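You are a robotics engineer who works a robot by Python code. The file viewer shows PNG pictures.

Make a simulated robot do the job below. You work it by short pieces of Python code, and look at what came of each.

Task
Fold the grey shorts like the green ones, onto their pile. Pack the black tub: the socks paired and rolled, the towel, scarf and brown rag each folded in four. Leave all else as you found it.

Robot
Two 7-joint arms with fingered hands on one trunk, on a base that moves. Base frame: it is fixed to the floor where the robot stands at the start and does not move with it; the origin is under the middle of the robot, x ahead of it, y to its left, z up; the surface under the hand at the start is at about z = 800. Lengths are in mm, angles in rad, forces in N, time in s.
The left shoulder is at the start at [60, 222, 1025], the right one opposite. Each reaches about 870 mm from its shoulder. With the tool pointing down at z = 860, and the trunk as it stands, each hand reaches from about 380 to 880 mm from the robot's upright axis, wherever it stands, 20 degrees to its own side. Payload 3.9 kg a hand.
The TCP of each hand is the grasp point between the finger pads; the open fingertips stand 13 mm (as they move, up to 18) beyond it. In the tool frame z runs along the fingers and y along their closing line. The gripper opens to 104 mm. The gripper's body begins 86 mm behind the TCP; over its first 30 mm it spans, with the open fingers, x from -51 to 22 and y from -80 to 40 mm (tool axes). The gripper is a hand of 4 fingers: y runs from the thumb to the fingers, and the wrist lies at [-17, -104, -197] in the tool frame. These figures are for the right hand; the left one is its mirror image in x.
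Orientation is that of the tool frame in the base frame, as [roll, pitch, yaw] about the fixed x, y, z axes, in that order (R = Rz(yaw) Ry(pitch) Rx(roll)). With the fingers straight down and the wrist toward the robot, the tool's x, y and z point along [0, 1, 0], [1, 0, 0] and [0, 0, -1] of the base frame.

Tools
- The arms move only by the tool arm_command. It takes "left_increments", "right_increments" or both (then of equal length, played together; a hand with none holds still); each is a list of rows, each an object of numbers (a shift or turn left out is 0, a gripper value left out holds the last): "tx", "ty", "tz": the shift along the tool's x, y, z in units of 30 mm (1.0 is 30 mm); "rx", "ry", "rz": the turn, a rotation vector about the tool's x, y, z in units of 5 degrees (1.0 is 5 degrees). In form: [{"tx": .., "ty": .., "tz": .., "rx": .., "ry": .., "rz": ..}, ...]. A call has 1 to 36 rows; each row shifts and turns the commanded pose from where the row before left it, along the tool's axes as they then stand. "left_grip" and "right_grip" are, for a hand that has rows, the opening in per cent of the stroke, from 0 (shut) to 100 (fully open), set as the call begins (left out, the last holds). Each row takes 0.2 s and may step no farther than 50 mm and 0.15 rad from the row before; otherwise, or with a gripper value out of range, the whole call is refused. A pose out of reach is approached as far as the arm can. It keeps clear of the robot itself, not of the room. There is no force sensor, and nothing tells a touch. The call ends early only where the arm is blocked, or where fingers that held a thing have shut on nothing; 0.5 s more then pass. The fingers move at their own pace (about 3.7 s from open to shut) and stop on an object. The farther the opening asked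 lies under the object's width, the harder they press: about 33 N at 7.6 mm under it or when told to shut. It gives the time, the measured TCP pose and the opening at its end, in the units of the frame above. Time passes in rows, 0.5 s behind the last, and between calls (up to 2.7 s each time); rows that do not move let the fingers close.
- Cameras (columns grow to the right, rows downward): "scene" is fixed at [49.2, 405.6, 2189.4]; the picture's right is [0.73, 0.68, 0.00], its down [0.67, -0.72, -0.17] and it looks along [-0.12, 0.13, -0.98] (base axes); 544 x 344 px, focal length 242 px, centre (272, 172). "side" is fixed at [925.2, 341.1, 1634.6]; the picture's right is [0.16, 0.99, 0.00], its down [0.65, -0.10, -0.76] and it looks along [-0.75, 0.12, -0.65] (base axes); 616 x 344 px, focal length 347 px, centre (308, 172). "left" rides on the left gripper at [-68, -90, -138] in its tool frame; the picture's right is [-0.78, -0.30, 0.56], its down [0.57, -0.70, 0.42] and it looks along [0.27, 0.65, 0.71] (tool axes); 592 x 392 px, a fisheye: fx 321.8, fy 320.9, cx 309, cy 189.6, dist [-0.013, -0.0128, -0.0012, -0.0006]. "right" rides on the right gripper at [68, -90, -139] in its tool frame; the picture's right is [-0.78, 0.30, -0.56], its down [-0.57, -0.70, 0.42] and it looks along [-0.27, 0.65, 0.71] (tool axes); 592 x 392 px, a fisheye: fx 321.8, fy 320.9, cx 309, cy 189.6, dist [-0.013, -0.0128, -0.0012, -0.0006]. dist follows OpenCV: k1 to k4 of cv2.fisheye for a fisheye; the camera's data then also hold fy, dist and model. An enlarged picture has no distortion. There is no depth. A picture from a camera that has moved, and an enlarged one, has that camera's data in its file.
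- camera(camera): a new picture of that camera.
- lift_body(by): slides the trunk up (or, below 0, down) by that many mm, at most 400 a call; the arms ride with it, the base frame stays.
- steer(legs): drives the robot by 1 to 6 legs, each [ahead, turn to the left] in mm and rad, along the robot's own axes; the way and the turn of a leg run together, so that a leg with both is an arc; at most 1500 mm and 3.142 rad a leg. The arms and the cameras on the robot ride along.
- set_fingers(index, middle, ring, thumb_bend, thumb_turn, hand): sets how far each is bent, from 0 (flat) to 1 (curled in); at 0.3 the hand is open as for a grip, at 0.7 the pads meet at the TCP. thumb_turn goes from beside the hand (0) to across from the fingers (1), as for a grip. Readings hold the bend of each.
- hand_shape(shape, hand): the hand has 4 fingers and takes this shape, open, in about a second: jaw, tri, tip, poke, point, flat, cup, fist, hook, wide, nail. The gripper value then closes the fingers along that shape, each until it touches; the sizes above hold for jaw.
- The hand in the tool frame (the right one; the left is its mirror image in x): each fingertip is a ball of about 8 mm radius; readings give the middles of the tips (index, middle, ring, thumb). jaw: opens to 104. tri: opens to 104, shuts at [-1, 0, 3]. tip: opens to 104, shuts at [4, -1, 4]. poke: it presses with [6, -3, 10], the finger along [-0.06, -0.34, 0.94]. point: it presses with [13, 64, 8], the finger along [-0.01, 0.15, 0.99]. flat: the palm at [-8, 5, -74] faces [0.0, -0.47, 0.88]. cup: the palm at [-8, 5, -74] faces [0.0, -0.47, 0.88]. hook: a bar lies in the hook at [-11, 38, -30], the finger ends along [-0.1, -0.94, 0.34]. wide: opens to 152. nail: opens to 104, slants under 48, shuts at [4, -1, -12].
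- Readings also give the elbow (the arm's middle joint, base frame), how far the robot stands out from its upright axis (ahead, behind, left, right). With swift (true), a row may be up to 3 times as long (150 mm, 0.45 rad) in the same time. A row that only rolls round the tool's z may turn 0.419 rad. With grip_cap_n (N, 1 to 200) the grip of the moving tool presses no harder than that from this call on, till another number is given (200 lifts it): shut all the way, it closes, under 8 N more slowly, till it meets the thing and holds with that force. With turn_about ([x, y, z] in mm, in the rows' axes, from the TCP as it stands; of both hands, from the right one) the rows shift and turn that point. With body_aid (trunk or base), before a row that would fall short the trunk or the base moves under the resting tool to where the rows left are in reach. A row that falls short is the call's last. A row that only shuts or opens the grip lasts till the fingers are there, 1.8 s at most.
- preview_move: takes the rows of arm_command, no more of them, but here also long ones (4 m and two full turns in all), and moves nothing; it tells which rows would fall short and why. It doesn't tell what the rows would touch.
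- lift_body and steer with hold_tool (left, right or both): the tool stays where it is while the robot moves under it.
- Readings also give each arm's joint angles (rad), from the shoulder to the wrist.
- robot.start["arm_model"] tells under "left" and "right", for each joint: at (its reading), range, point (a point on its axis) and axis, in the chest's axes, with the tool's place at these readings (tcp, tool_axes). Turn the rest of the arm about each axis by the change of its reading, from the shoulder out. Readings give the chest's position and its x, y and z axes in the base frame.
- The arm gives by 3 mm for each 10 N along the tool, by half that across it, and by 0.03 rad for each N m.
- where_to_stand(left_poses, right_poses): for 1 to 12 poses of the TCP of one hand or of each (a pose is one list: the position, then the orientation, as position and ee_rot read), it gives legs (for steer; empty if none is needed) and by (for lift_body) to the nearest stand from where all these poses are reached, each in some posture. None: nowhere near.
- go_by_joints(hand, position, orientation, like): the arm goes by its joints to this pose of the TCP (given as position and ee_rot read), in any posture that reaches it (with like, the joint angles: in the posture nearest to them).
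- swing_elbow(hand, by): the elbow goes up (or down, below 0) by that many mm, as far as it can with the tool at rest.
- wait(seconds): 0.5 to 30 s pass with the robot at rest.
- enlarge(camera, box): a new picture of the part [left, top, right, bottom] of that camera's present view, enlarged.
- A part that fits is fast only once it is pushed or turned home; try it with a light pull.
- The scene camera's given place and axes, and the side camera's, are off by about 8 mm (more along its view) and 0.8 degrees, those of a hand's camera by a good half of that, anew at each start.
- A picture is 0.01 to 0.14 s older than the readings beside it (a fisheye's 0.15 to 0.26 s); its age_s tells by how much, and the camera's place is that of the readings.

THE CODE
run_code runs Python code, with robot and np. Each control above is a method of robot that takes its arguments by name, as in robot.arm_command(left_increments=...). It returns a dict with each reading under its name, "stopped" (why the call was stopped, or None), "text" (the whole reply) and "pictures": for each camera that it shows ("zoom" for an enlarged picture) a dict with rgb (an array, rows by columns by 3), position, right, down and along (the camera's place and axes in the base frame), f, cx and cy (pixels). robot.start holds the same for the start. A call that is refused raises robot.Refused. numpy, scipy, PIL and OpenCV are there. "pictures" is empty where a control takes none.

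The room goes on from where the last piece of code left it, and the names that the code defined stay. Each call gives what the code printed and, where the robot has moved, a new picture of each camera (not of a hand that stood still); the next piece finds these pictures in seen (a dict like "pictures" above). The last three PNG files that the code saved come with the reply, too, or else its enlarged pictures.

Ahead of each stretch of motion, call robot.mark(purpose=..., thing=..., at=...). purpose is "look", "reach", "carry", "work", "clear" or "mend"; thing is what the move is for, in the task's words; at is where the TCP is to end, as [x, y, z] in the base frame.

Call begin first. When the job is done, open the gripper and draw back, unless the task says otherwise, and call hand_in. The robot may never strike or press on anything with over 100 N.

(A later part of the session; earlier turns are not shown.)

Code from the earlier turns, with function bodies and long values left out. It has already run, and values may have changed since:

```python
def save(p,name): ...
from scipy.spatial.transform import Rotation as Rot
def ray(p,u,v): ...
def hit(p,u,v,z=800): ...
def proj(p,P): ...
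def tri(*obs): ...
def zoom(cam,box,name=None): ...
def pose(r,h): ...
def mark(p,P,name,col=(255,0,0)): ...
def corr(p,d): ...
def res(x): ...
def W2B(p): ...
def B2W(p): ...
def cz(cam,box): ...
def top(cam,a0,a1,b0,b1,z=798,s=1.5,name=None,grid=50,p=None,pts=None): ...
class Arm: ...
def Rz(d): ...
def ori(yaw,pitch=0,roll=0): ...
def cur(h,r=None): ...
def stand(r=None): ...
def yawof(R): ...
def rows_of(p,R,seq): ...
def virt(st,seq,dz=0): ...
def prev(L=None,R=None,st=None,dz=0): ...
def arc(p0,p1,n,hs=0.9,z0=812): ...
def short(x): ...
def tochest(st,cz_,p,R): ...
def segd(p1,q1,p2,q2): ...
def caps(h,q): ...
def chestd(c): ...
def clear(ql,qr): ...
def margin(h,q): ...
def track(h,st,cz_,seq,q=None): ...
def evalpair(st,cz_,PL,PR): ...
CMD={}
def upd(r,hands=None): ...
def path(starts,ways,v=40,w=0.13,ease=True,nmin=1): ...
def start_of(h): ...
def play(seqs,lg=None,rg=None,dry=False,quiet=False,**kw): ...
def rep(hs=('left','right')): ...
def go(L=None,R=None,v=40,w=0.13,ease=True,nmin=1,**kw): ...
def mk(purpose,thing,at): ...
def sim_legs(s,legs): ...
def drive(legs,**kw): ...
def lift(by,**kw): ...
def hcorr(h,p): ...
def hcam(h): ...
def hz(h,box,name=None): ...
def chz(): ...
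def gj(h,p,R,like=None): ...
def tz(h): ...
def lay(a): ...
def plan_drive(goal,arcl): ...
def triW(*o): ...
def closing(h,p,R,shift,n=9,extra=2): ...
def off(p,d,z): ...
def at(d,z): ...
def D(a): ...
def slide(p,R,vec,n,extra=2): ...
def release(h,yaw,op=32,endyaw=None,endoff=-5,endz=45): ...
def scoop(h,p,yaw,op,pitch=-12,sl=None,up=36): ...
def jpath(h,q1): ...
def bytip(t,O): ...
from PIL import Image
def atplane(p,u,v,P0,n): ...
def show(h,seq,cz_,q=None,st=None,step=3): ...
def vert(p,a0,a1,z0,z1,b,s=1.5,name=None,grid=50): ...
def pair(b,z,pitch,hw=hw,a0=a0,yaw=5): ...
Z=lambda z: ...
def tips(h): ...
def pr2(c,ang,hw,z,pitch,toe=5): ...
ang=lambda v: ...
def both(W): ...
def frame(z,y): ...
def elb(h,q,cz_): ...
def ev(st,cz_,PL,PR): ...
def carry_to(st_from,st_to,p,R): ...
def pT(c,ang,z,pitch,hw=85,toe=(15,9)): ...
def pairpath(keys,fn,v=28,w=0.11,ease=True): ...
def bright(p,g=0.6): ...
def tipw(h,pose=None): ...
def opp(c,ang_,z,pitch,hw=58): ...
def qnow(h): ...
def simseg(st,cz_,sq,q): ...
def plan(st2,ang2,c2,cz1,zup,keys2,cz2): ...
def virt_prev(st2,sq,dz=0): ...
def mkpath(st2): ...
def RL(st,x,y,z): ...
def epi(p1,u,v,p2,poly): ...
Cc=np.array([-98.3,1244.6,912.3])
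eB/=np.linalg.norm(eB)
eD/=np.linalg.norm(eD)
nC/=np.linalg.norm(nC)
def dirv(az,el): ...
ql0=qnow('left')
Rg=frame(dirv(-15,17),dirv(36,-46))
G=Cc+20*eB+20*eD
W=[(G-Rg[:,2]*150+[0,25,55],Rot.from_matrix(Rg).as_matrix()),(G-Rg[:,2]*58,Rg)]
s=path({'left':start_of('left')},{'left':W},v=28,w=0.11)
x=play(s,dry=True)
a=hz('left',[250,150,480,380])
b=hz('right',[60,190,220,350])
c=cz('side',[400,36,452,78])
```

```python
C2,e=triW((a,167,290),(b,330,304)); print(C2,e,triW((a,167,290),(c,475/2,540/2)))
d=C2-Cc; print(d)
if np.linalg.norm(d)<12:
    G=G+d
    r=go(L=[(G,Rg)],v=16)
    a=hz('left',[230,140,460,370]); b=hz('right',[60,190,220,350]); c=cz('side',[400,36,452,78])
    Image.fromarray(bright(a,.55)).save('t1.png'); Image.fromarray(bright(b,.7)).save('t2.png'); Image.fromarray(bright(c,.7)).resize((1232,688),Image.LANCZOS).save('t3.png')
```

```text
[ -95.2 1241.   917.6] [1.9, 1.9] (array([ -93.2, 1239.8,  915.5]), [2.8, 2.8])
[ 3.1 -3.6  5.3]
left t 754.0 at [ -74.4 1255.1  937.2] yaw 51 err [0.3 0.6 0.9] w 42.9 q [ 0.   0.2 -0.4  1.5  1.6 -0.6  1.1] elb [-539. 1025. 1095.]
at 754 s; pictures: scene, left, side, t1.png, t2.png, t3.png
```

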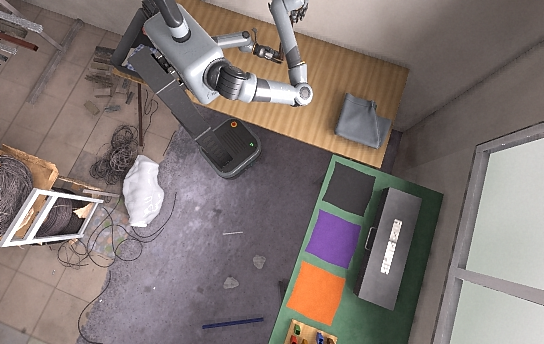

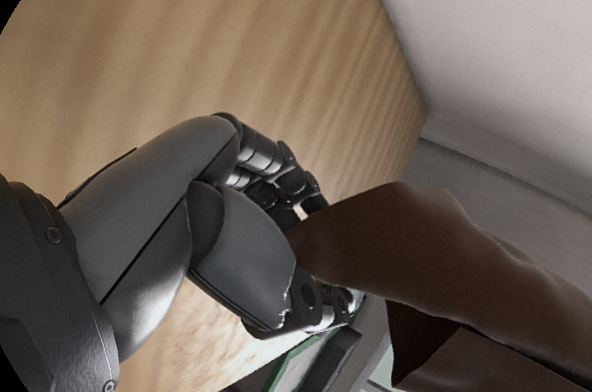

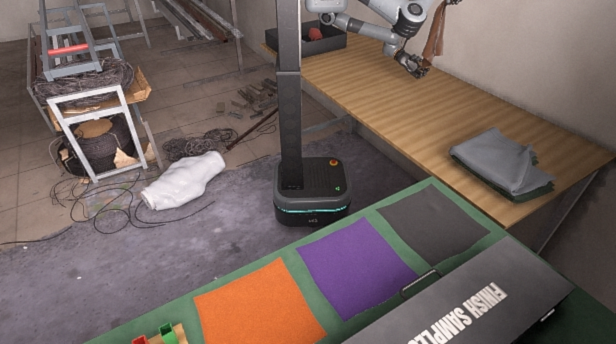

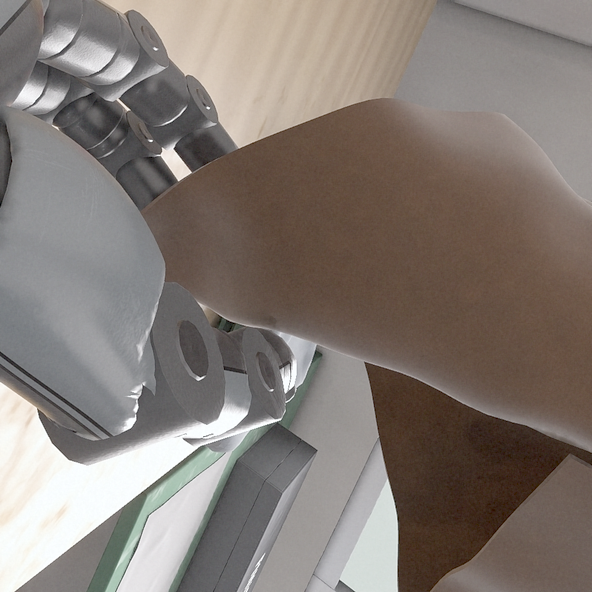

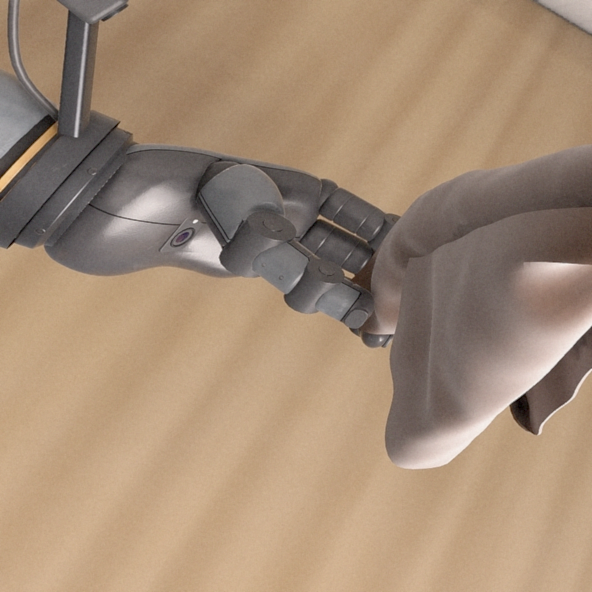

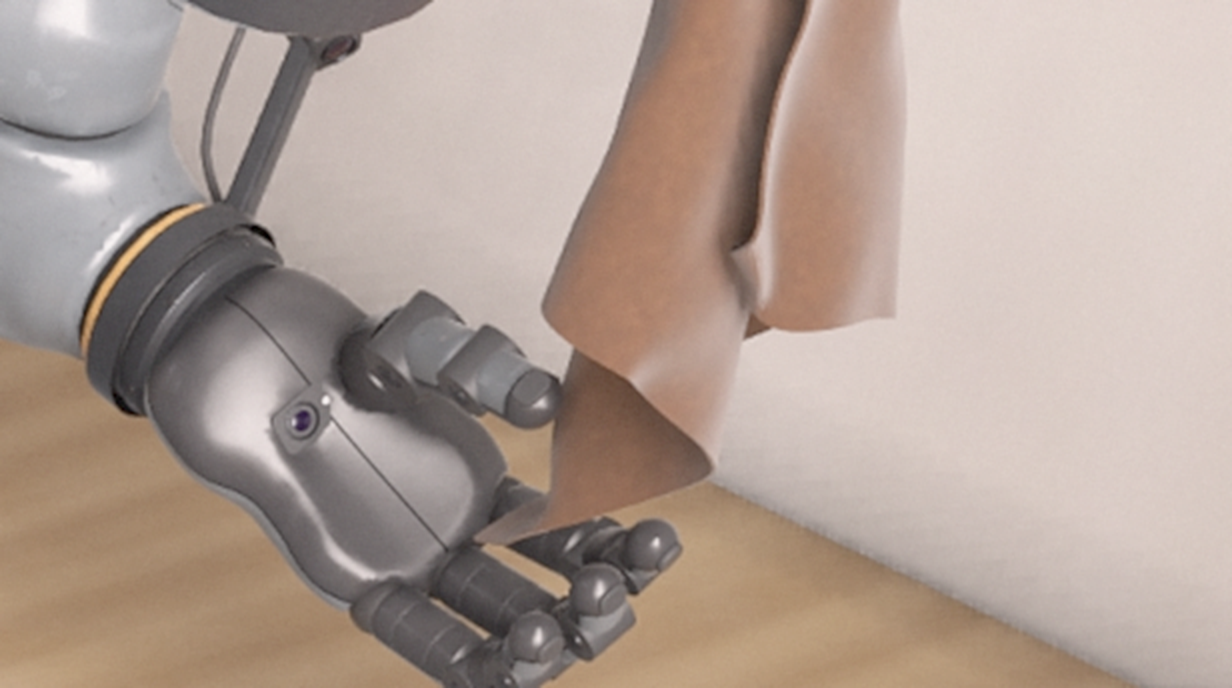

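```python
mk('work','brown rag',G)
G=G-Rg[:,0]*3
r=play({'left':[(G,Rg)]*10},lg=0,grip_cap_n=14); tips('left')
a=hz('left',[230,140,460,370]); b=hz('right',[60,190,220,350]); c=cz('side',[400,36,452,78])
Image.fromarray(bright(a,.55)).save('t1.png'); Image.fromarray(bright(b,.7)).save('t2.png'); Image.fromarray(bright(c,.7)).resize((1232,688),Image.LANCZOS).save('t3.png')
```

```text
left t 756.5 at [ -75.3 1256.9  937.8] yaw 51 err [-0.8 -0.2 -0.1] w 0.0 q [ 0.   0.2 -0.4  1.5  1.6 -0.6  1.1] elb [-539. 1027. 1095.]
left tips [[-7.1, 2.8, 4.6], [10.8, 2.8, 5.4], [29.5, 0.8, 0.3], [-0.3, -10.1, 4.5]] z [940.6 931.4 921.7 947.3]
at 757 s; pictures: scene, left, side, t1.png, t2.png, t3.png
```

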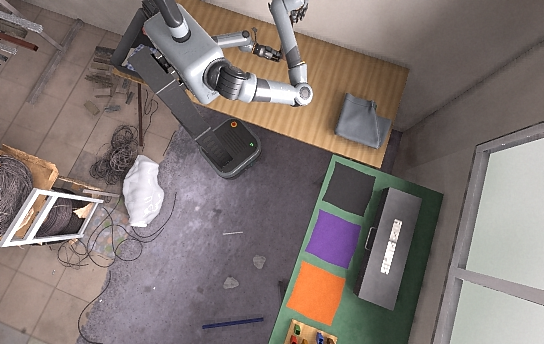

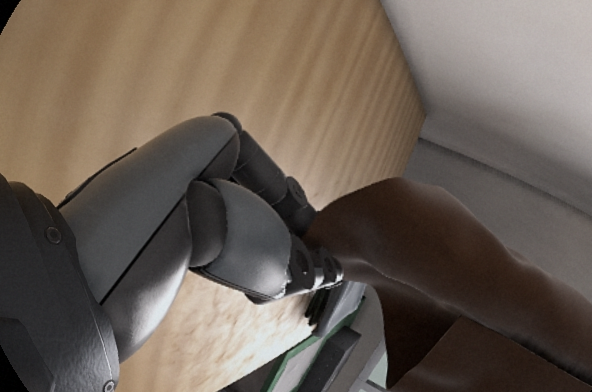

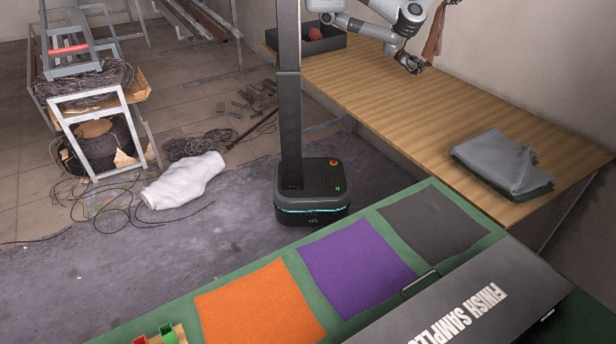

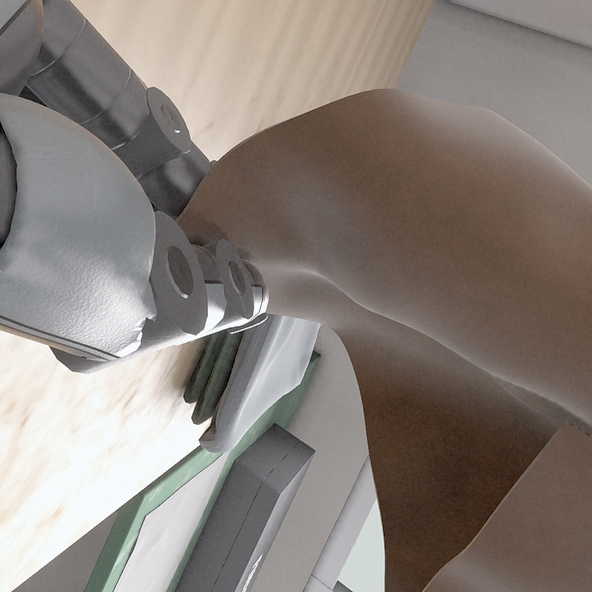

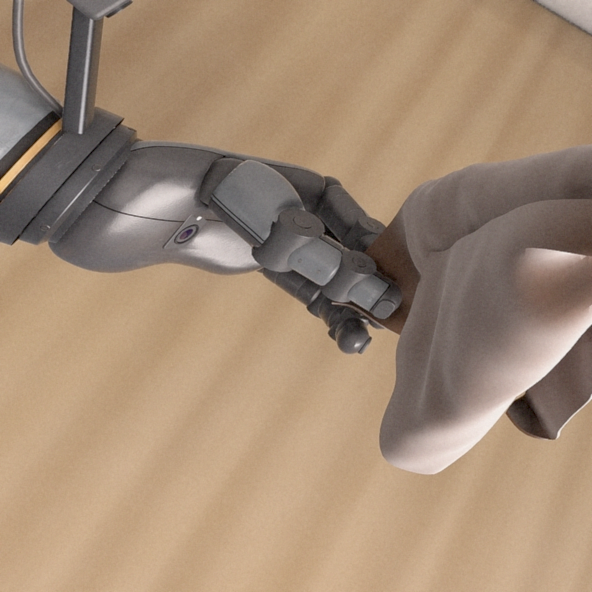

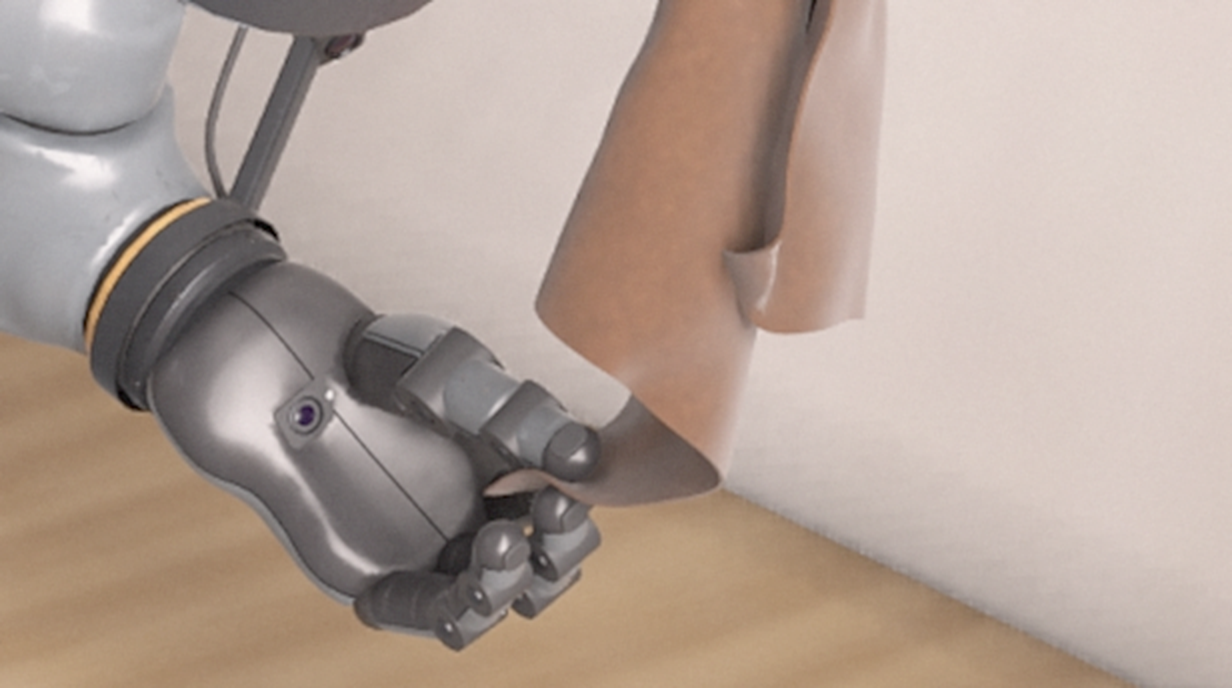

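```python
S2=stand(); h_=S2[2]
WL=[(RL(S2,570,110,1010),ori(h_-5,0,-75)),(RL(S2,570,135,1110),ori(h_-8,0,-35)),(RL(S2,570,50,1235),ori(h_-12,0,0))]
WR=[(RL(S2,565,-125,1185),ori(h_+18,0,10)),(RL(S2,565,-150,1110),ori(h_+10,0,35)),(RL(S2,560,-150,1030),ori(h_+3,0,62))]
s=path({h:start_of(h) for h in('left','right')},{'left':WL,'right':WR},v=28,w=0.11)
print([round(np.linalg.norm(l[0]-r_[0])) for l,r_ in zip(s['left'],s['right'])])
print(simseg(S2,chz(),s,(qnow('left'),qnow('right')))[1])
x=play(s,dry=True)
```

```text
[305, 306, 306, 305, 304, 303, 301, 299, 298, 296, 294, 292, 289, 287, 285, 284, 284, 285, 284, 281, 277, 276, 279, 283, 287]
e 0 m 0.36 0.33 clr 135 qL [ 1.3  1.  -1.1  2.1  1.  -1.3  1.2] qR [ 0.1  0.8 -0.3  1.8  1.6 -0.6  0.3]
25 rows: every row is in reach
at 757 s; pictures: scene, side
```

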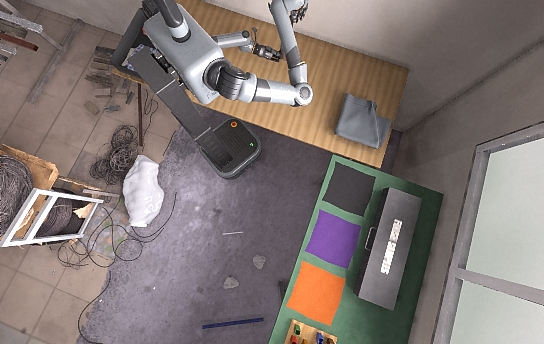

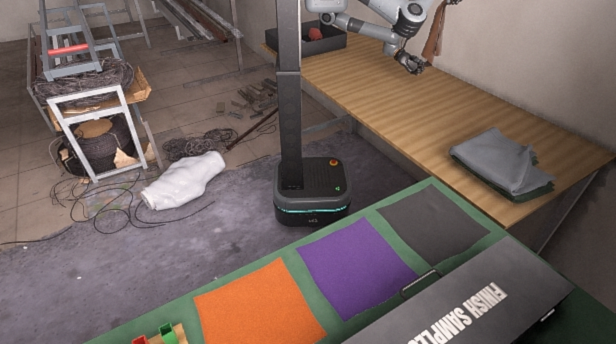

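```python
mk('work','brown rag',WL[-1][0])
r=play(s)
c=cz('side',[385,0,485,100]); Image.fromarray(c['rgb']).save('t3.png')
```

```text
left t 762.1 at [-111.  1327.6 1235.6] yaw 49 err [0.4 1.  0.6] w 0.0 q [ 0.9  0.7 -0.7  2.1  0.7 -1.6  0.9] elb [-503. 1250. 1269.]
right t 762.1 at [  58.8 1219.8 1030. ] yaw 64 err [-0.  -1.2 -0. ] w 0.0 q [ 0.   0.6 -0.2  1.8  1.4 -0.8  0.3] elb [  37.  720. 1131.]
at 762 s; pictures: scene, right, left, side, t3.png
```

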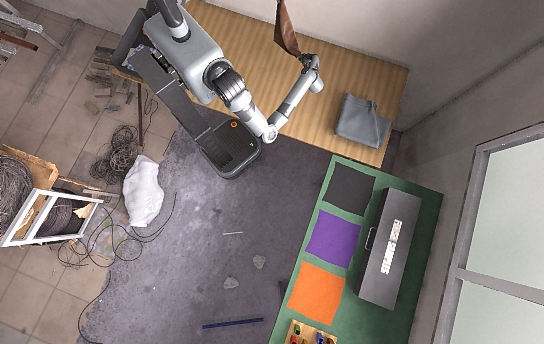

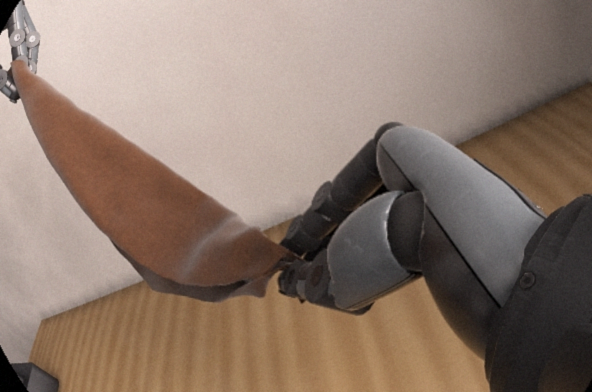

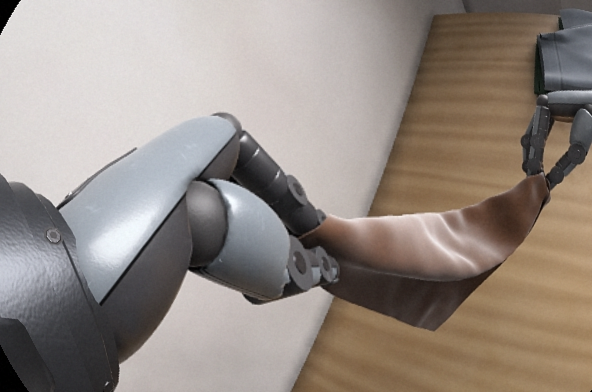

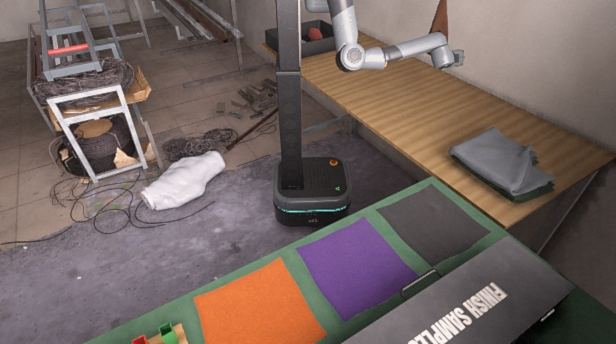

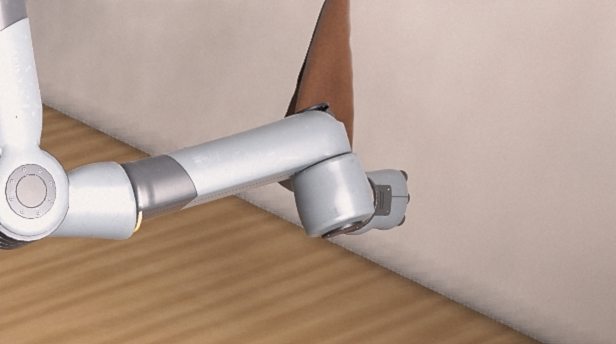

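```python
mk('clear','brown rag',CMD['right'][0])
r=play({'right':[CMD['right']]*7},rg=42)
```

```text
right t 764.7 at [  58.1 1219.8 1030.2] yaw 64 err [-0.7 -1.2  0.2] w 42.9 q [ 0.   0.6 -0.2  1.8  1.4 -0.8  0.3] elb [  37.  721. 1131.]
at 765 s; pictures: scene, right, side
```

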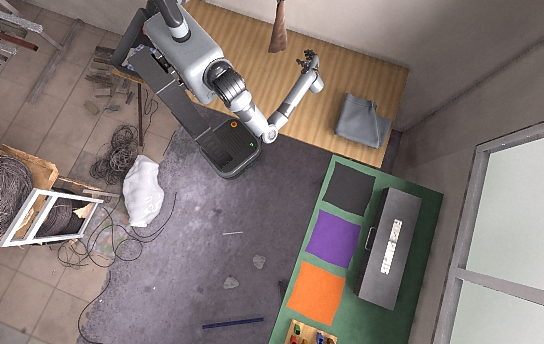

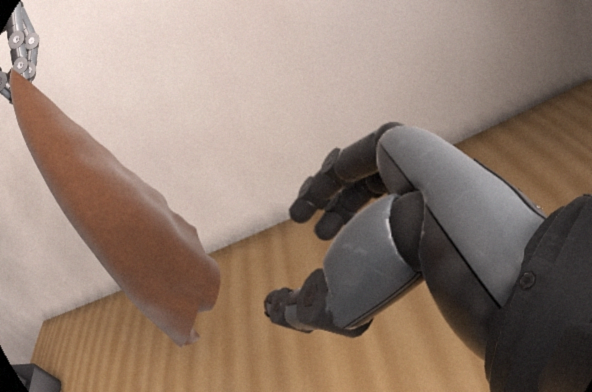

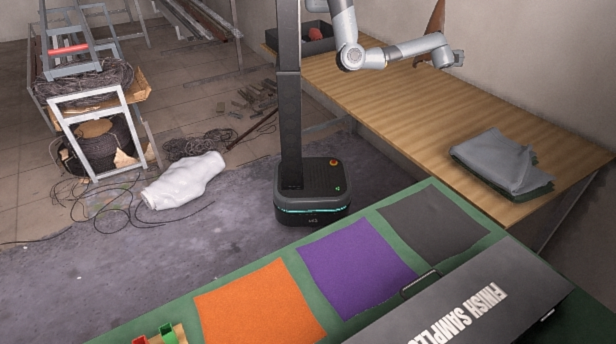

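```python
a=hz('left',[290,170,520,392]); b=hz('right',[0,40,330,392]); c=cz('scene',[250,0,330,75])
Image.fromarray(bright(a,.6)).save('t1.png'); Image.fromarray(bright(b,.7)).save('t2.png'); Image.fromarray(bright(c,.7)).resize((1088,688),Image.LANCZOS).save('t3.png')
```

```text
at 768 s; pictures: t1.png, t2.png, t3.png
```

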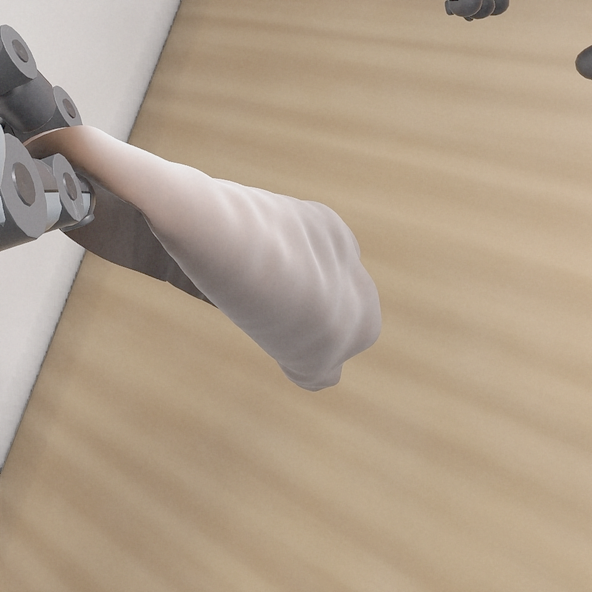

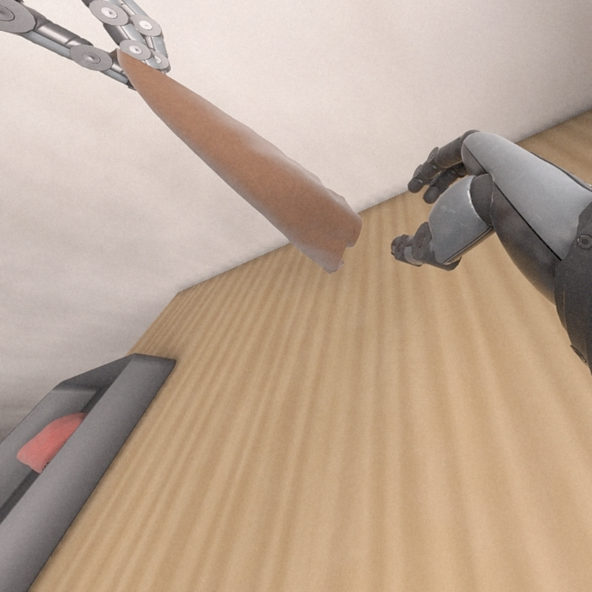

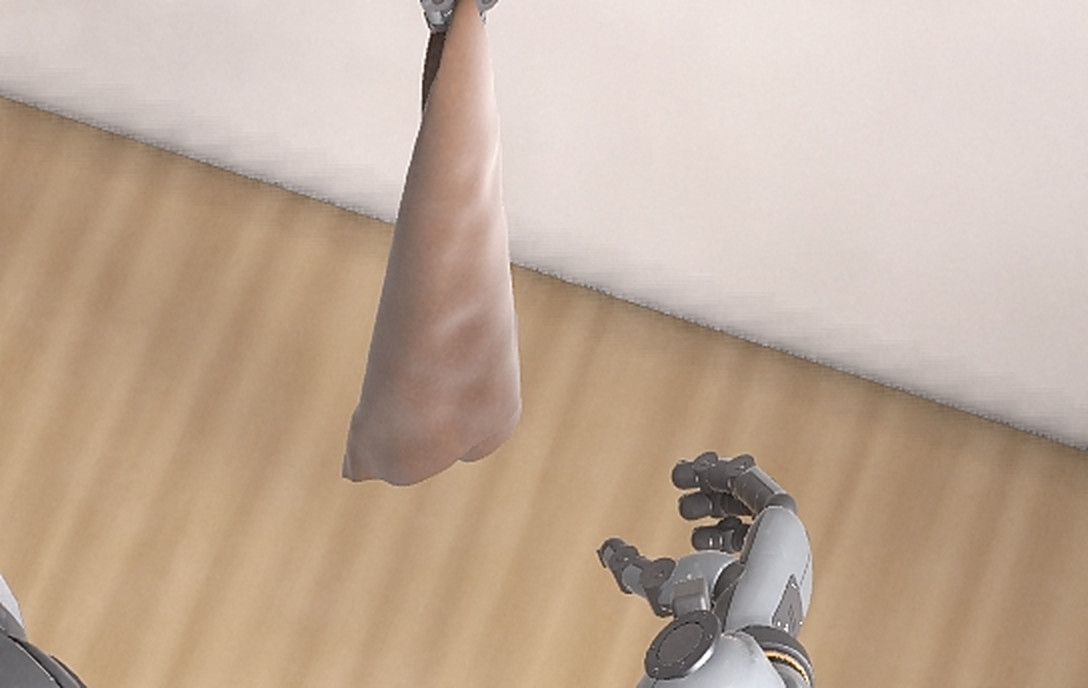

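```python
a=hz('left',[310,220,470,360]); b=hz('right',[70,180,250,370]); c=cz('side',[400,0,460,75])
Image.fromarray(bright(a,.6)).save('t1.png'); Image.fromarray(bright(b,.7)).save('t2.png'); Image.fromarray(bright(c,.7)).resize((1232,688),Image.LANCZOS).save('t3.png')
d_=cz('scene',[260,15,300,60])
```

```text
at 772 s; pictures: t1.png, t2.png, t3.png
```

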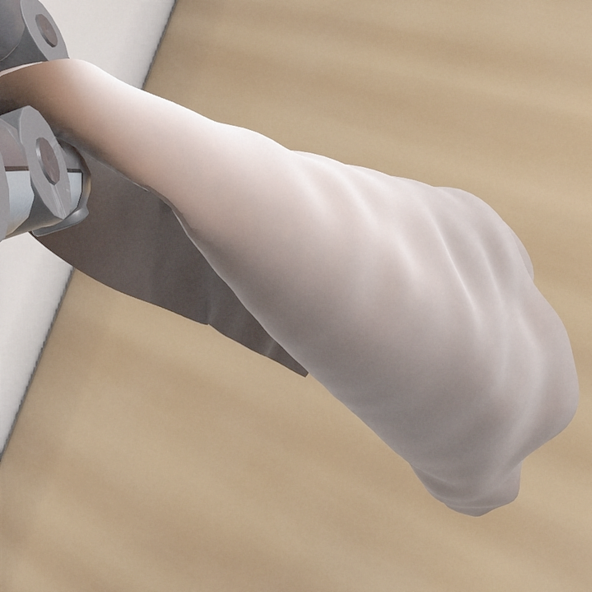

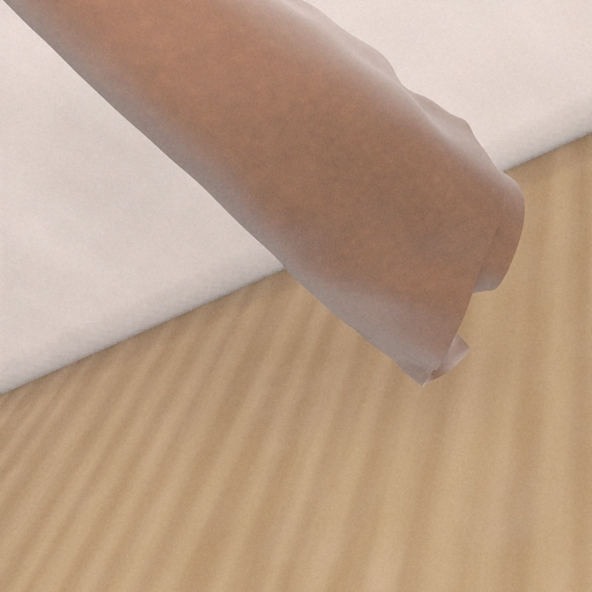

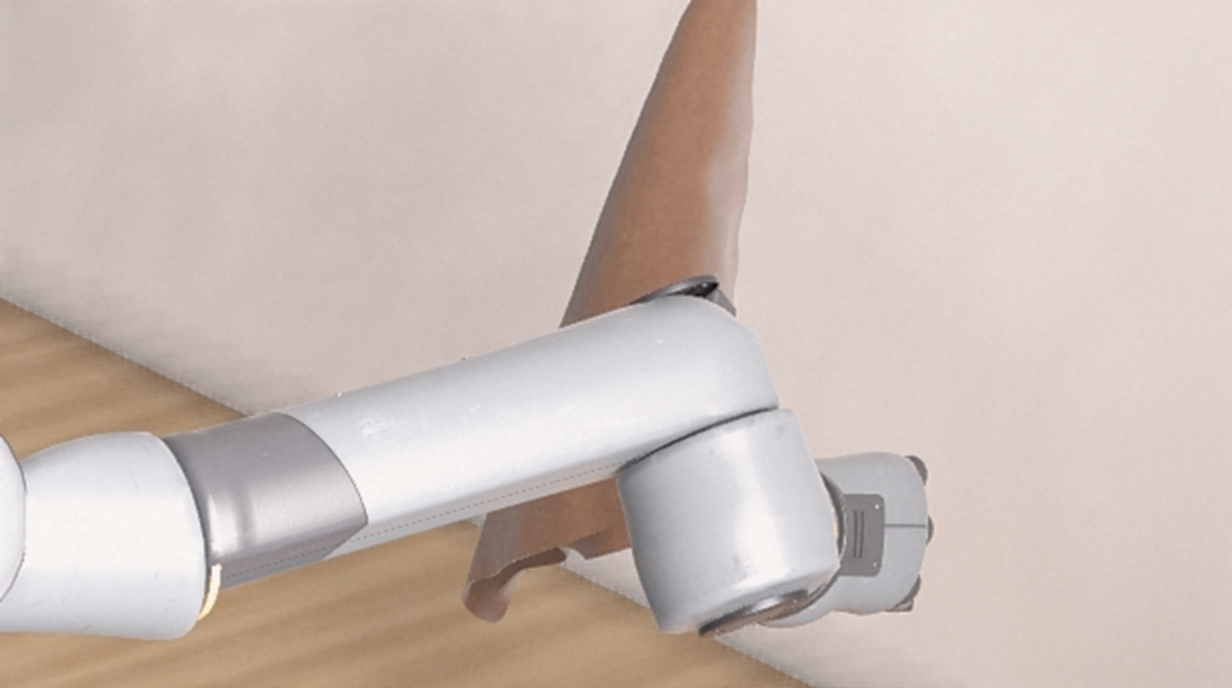

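```python
ql0=qnow('left')
for x_,y_,z_ in [(600,90,1220),(600,150,1200),(640,100,1200)]:
  for yw,ro in [(-20,45),(-30,60),(-45,60),(-45,75),(-60,75),(-60,90)]:
    P=(RL(S2,x_,y_,z_),ori(h_+yw,0,ro))
    sq=path({'left':start_of('left')},{'left':[P]})['left']
    t=track('left',S2,chz(),sq,q=ql0); q=t[-1][0]
    print((x_,y_,z_),yw,ro,'q',q.round(1),'e',round(max(x[1] for x in t)),'m',round(min(margin('left',x[0]) for x in t),2),round(margin('left',q),2),'elb',round(elb('left',q,chz())))
```

```text
(600, 90, 1220) -20 45 q [ 1.7  0.8 -1.7  2.   0.7 -1.5  1. ] e 0 m 0.42 0.46 elb 1464
(600, 90, 1220) -30 60 q [ 1.6  0.8 -1.7  2.   0.4 -1.6  0.9] e 0 m 0.37 0.37 elb 1433
(600, 90, 1220) -45 60 q [ 1.2  0.9 -1.5  2.1  0.2 -1.5  0.5] e 0 m 0.35 0.37 elb 1361
(600, 90, 1220) -45 75 q [ 1.   0.8 -1.4  2.1 -0.2 -1.6  0.3] e 0 m 0.36 0.46 elb 1293
(600, 90, 1220) -60 75 q [ 0.8  1.  -1.2  2.2 -0.3 -1.2  0.2] e 0 m 0.3 0.36 elb 1279
(600, 90, 1220) -60 90 q [ 0.6  0.8 -1.1  2.  -0.7 -1.1  0.1] e 0 m 0.32 0.48 elb 1219
(600, 150, 1200) -20 45 q [ 1.5  1.  -1.6  2.1  0.6 -1.5  0.9] e 0 m 0.39 0.42 elb 1424
(600, 150, 1200) -30 60 q [ 1.3  1.  -1.6  2.1  0.2 -1.6  0.7] e 0 m 0.37 0.4 elb 1379
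(600, 150, 1200) -45 60 q [ 1.   1.1 -1.3  2.2  0.  -1.3  0.5] e 0 m 0.3 0.32 elb 1334
(600, 150, 1200) -45 75 q [ 0.8  0.9 -1.2  2.1 -0.3 -1.4  0.3] e 0 m 0.32 0.41 elb 1271
(600, 150, 1200) -60 75 q [ 0.7  1.1 -1.2  2.2 -0.4 -1.   0.3] e 0 m 0.27 0.33 elb 1289
(600, 150, 1200) -60 90 q [ 0.5  1.  -1.1  2.1 -0.8 -1.   0.2] e 0 m 0.28 0.46 elb 1241
(640, 100, 1200) -20 45 q [ 1.6  0.8 -1.6  1.9  0.7 -1.5  0.9] e 0 m 0.43 0.51 elb 1426
(640, 100, 1200) -30 60 q [ 1.4  0.8 -1.6  1.9  0.3 -1.6  0.7] e 0 m 0.42 0.45 elb 1388
(640, 100, 1200) -45 60 q [ 1.2  0.9 -1.4  2.   0.1 -1.3  0.5] e 0 m 0.41 0.52 elb 1339
(640, 100, 1200) -45 75 q [ 1.   0.8 -1.3  1.9 -0.3 -1.4  0.3] e 0 m 0.4 0.59 elb 1281
(640, 100, 1200) -60 75 q [ 0.9  0.9 -1.2  2.  -0.3 -1.1  0.2] e 0 m 0.37 0.51 elb 1279
(640, 100, 1200) -60 90 q [ 0.7  0.8 -1.2  1.9 -0.7 -1.   0.2] e 0 m 0.37 0.63 elb 1232
at 772 s; pictures: none, as the robot has not moved
```

```python
P=(RL(S2,610,70,1225),ori(h_-45,0,72))
s=path({'left':start_of('left')},{'left':[P]},w=0.1)
t=track('left',S2,chz(),s['left'],q=qnow('left')); print([round(clear(x[0],qnow('right'))) for x in t[::3]])
x=play(s,dry=True)
if x.get('every row is in reach') is not None:
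    mk('work','brown rag',P[0]); r=play(s)
```

```text
[189, 189, 189, 189, 189]
15 rows: every row is in reach
left t 775.2 at [-108.8 1371.9 1225.4] yaw 16 err [0.7 0.7 0.4] w 0.0 q [ 1.2  0.8 -1.5  2.  -0.1 -1.5  0.4] elb [-491. 1270. 1329.]
at 775 s; pictures: scene, left, side
```

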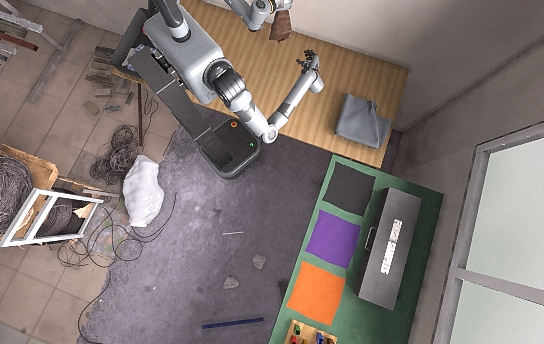

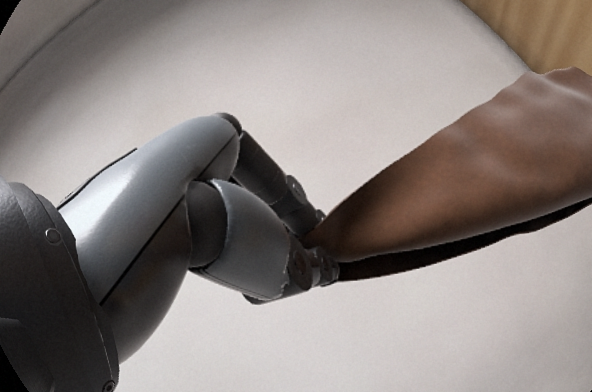

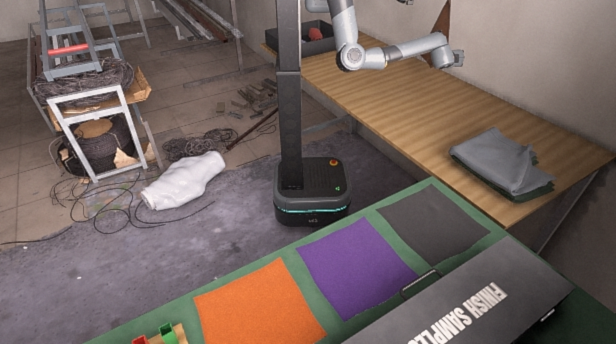

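```python
a=hcam('left'); b=hz('right',[30,40,300,380]); c=cz('scene',[255,0,315,60])
Image.fromarray(bright(a,.6)).resize((1184,784)).save('t1.png'); Image.fromarray(bright(b,.7)).save('t2.png'); Image.fromarray(bright(c,.7)).resize((1088,688),Image.LANCZOS).save('t3.png')
```

```text
at 776 s; pictures: t1.png, t2.png, t3.png
```

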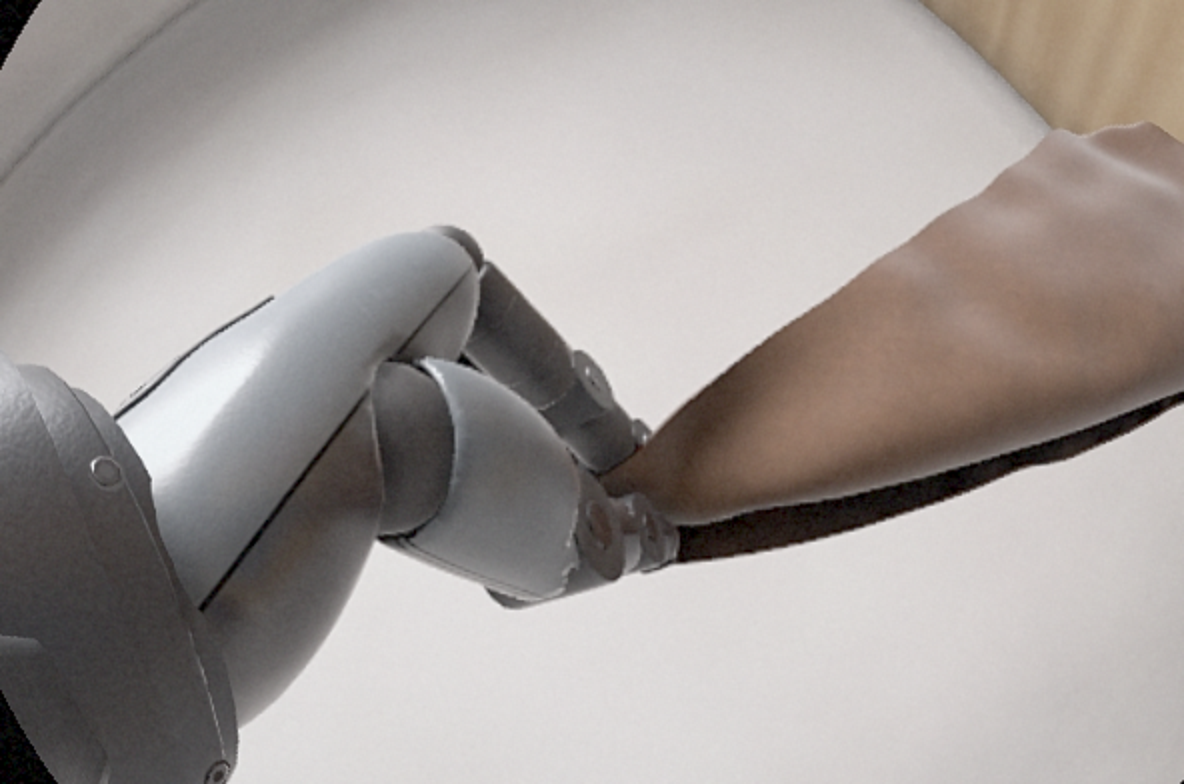

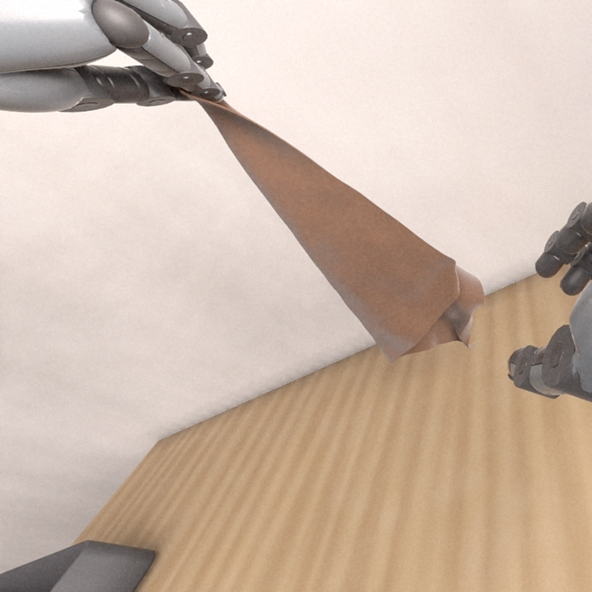

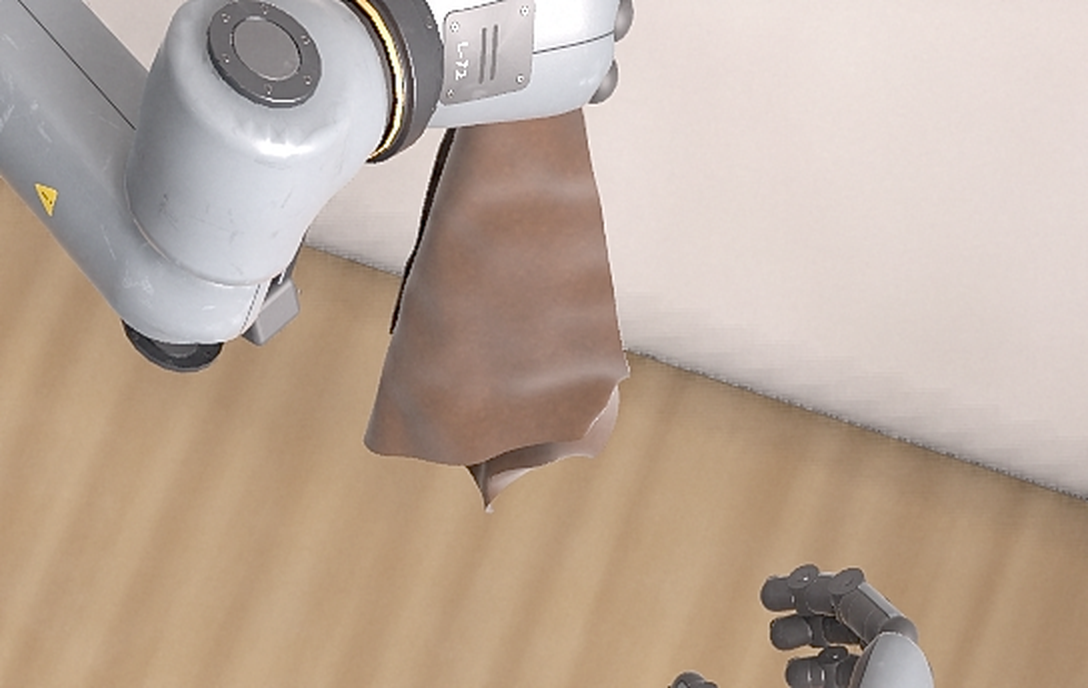

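```python
a=hz('left',[470,20,592,170]); b=hz('right',[150,175,270,295]); c=cz('scene',[266,15,300,50])
Image.fromarray(bright(a,.6)).save('t1.png'); Image.fromarray(bright(b,.7)).save('t2.png'); Image.fromarray(bright(c,.7)).resize((1088,688),Image.LANCZOS).save('t3.png')
```

```text
at 776 s; pictures: t1.png, t2.png, t3.png
```

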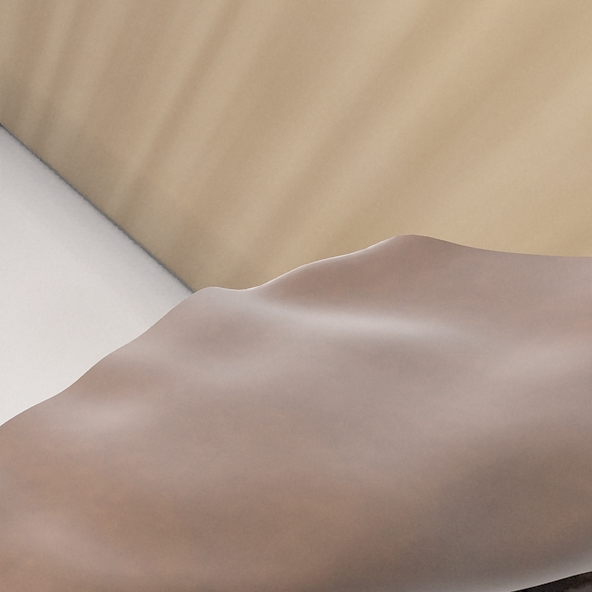

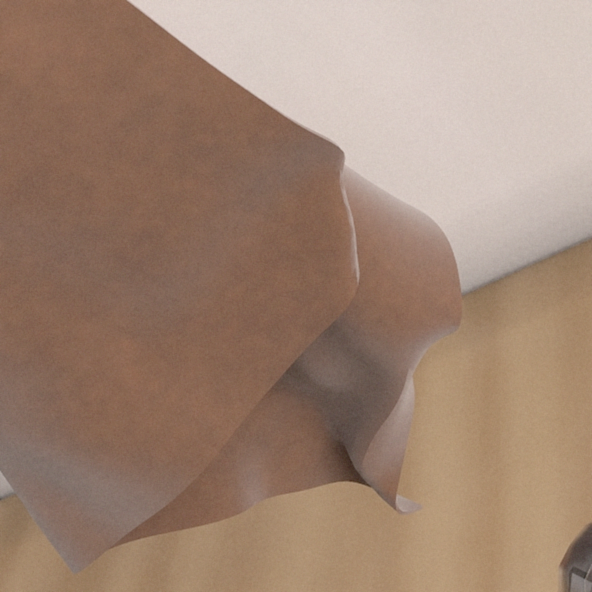

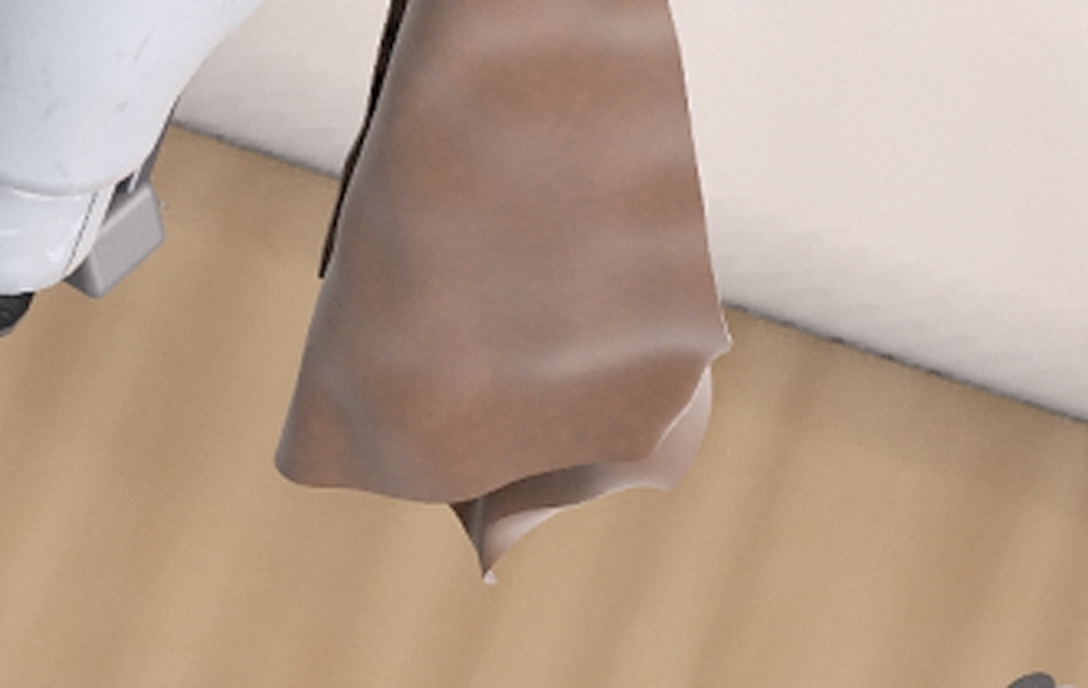

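```python
print('P1',triW((b,343,155),(a,207,288)),triW((b,343,155),(c,730/2,345/2)))
print('P2',triW((b,357,285),(a,408,236)),triW((b,357,285),(c,648/2,458/2)))
print('fold left',triW((b,75,572),(c,278/2,468/2)))
print('A tip',triW((b,420,510),(c,490/2,582/2)))
print('back roll',triW((b,460,325),(c,672/2,488/2)))
DAc=np.array([(648,458),(590,462),(520,480),(450,502),(400,498),(340,487),(295,483)])/2
for uv in [(335,320),(285,375),(240,428),(190,487),(130,532)]: print('DA',epi(b,*uv,c,DAc))
CDc=np.array([(730,345),(712,270),(695,150),(680,50),(670,0)])/2
for uv in [(320,136),(270,108),(200,57),(135,5)]: print('CD',epi(b,*uv,c,CDc))
print(cur('left')[0])
c2=cz('side',[415,0,470,75]); Image.fromarray(bright(c2,.7)).resize((1232,688),Image.LANCZOS).save('t3.png')
```

```text
P1 (array([ -55.6, 1376.6, 1000.9]), [7.6, 7.6]) (array([ -54.1, 1369.4,  998.8]), [2.6, 2.6])
P2 (array([ -74.4, 1365.8,  964.1]), [3.4, 3.4]) (array([ -68. , 1351.3,  970.7]), [0.2, 0.2])
fold left (array([-179. , 1333.2,  936.6]), [2.1, 2.1])
A tip (array([-124.2, 1378.1,  860.3]), [1.9, 1.9])
back roll (array([ -69. , 1380.3,  923.2]), [2.0, 2.0])
DA (array([ -81. , 1353.1,  962. ]), 0.1, array([303.5, 230.4]))
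DA (array([ -98.1, 1345.5,  957.9]), 0.1, array([271.7, 237. ]))
DA (array([-112.4, 1336.9,  954.8]), 0.0, array([244., 245.]))
DA (array([-133.3, 1332.7,  946.6]), 0.1, array([208.3, 249.7]))
DA (array([-159.5, 1334.4,  938.7]), 0.1, array([168.1, 243.3]))
CD (array([ -50.9, 1359.9, 1011.2]), 1.6, array([365. , 172.5]))
CD (array([ -46.1, 1342.5, 1032.3]), 1.0, array([365. , 172.5]))
CD (array([ -45.6, 1332.8, 1054. ]), 0.0, array([361.6, 158.4]))
CD (array([ -54.2, 1341.8, 1066.8]), 0.1, array([354.2, 122.5]))
[-108.8 1371.9 1225.4]
at 776 s; pictures: t3.png
```

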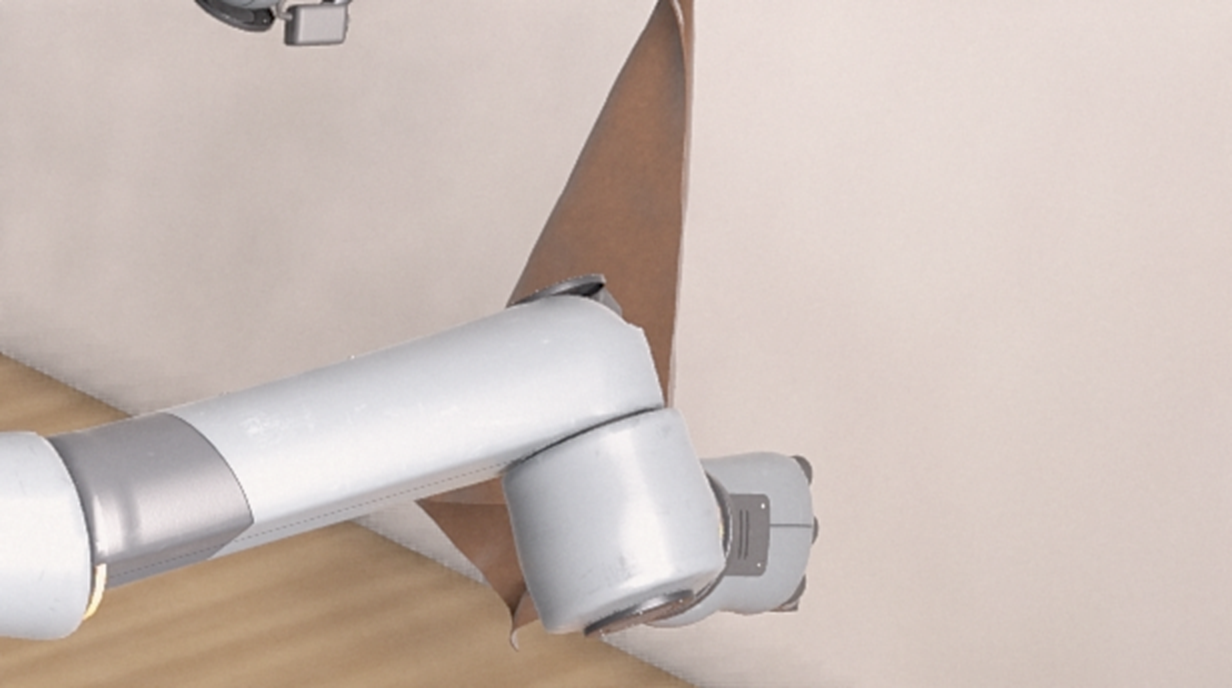

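```python
for x_,y_,yw,ro in [(590,70,-95,72),(600,60,-95,80),(580,40,-90,72)]:
    P=(RL(S2,x_,y_,1225),ori(h_+yw,0,ro))
    s=path({'left':start_of('left')},{'left':[P]},w=0.1)
    t=track('left',S2,chz(),s['left'],q=qnow('left')); q=t[-1][0]
    print(q.round(1),round(margin('left',q),2),round(elb('left',q,chz())),round(clear(q,qnow('right'))))
    x=play(s,dry=True)
```

```text
[ 0.7  1.3 -1.1  2.2 -0.2 -0.3  0.1] 0.35 1326 189
10 rows: every row is in reach
[ 0.6  1.1 -1.   2.1 -0.5 -0.3  0.2] 0.44 1280 189
11 rows: every row is in reach
[ 0.7  1.1 -1.1  2.2 -0.1 -0.6 -0. ] 0.29 1291 182
10 rows: every row is in reach
at 776 s; pictures: scene, side
```

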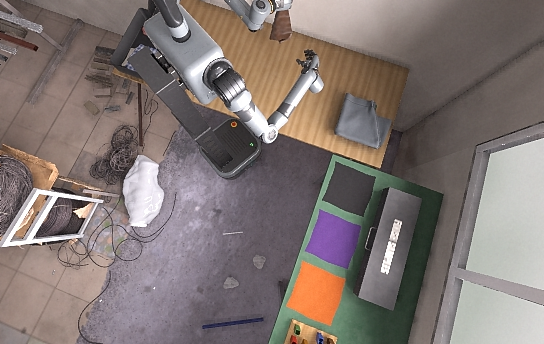

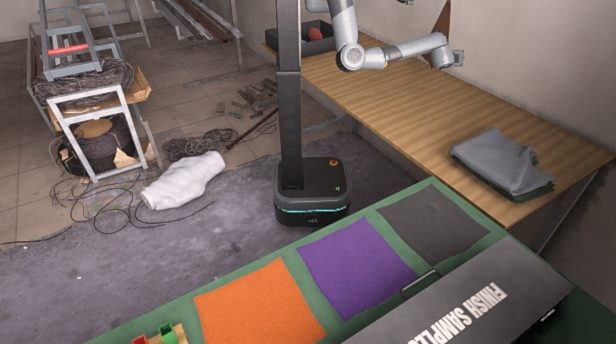

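```python
P=(RL(S2,590,65,1225),ori(h_-102,0,75))
s=path({'left':start_of('left')},{'left':[P]},w=0.1)
x=play(s,dry=True)
if x.get('every row is in reach') is not None:
    mk('work','brown rag',P[0]); r=play(s)
```

```text
12 rows: every row is in reach
left t 778.6 at [-114.9 1352.8 1225.5] yaw -41 err [-0.   1.5  0.5] w 0.0 q [ 0.7  1.3 -1.   2.  -0.8 -0.   0.6] elb [-652. 1218. 1319.]
at 779 s; pictures: scene, left, side
```

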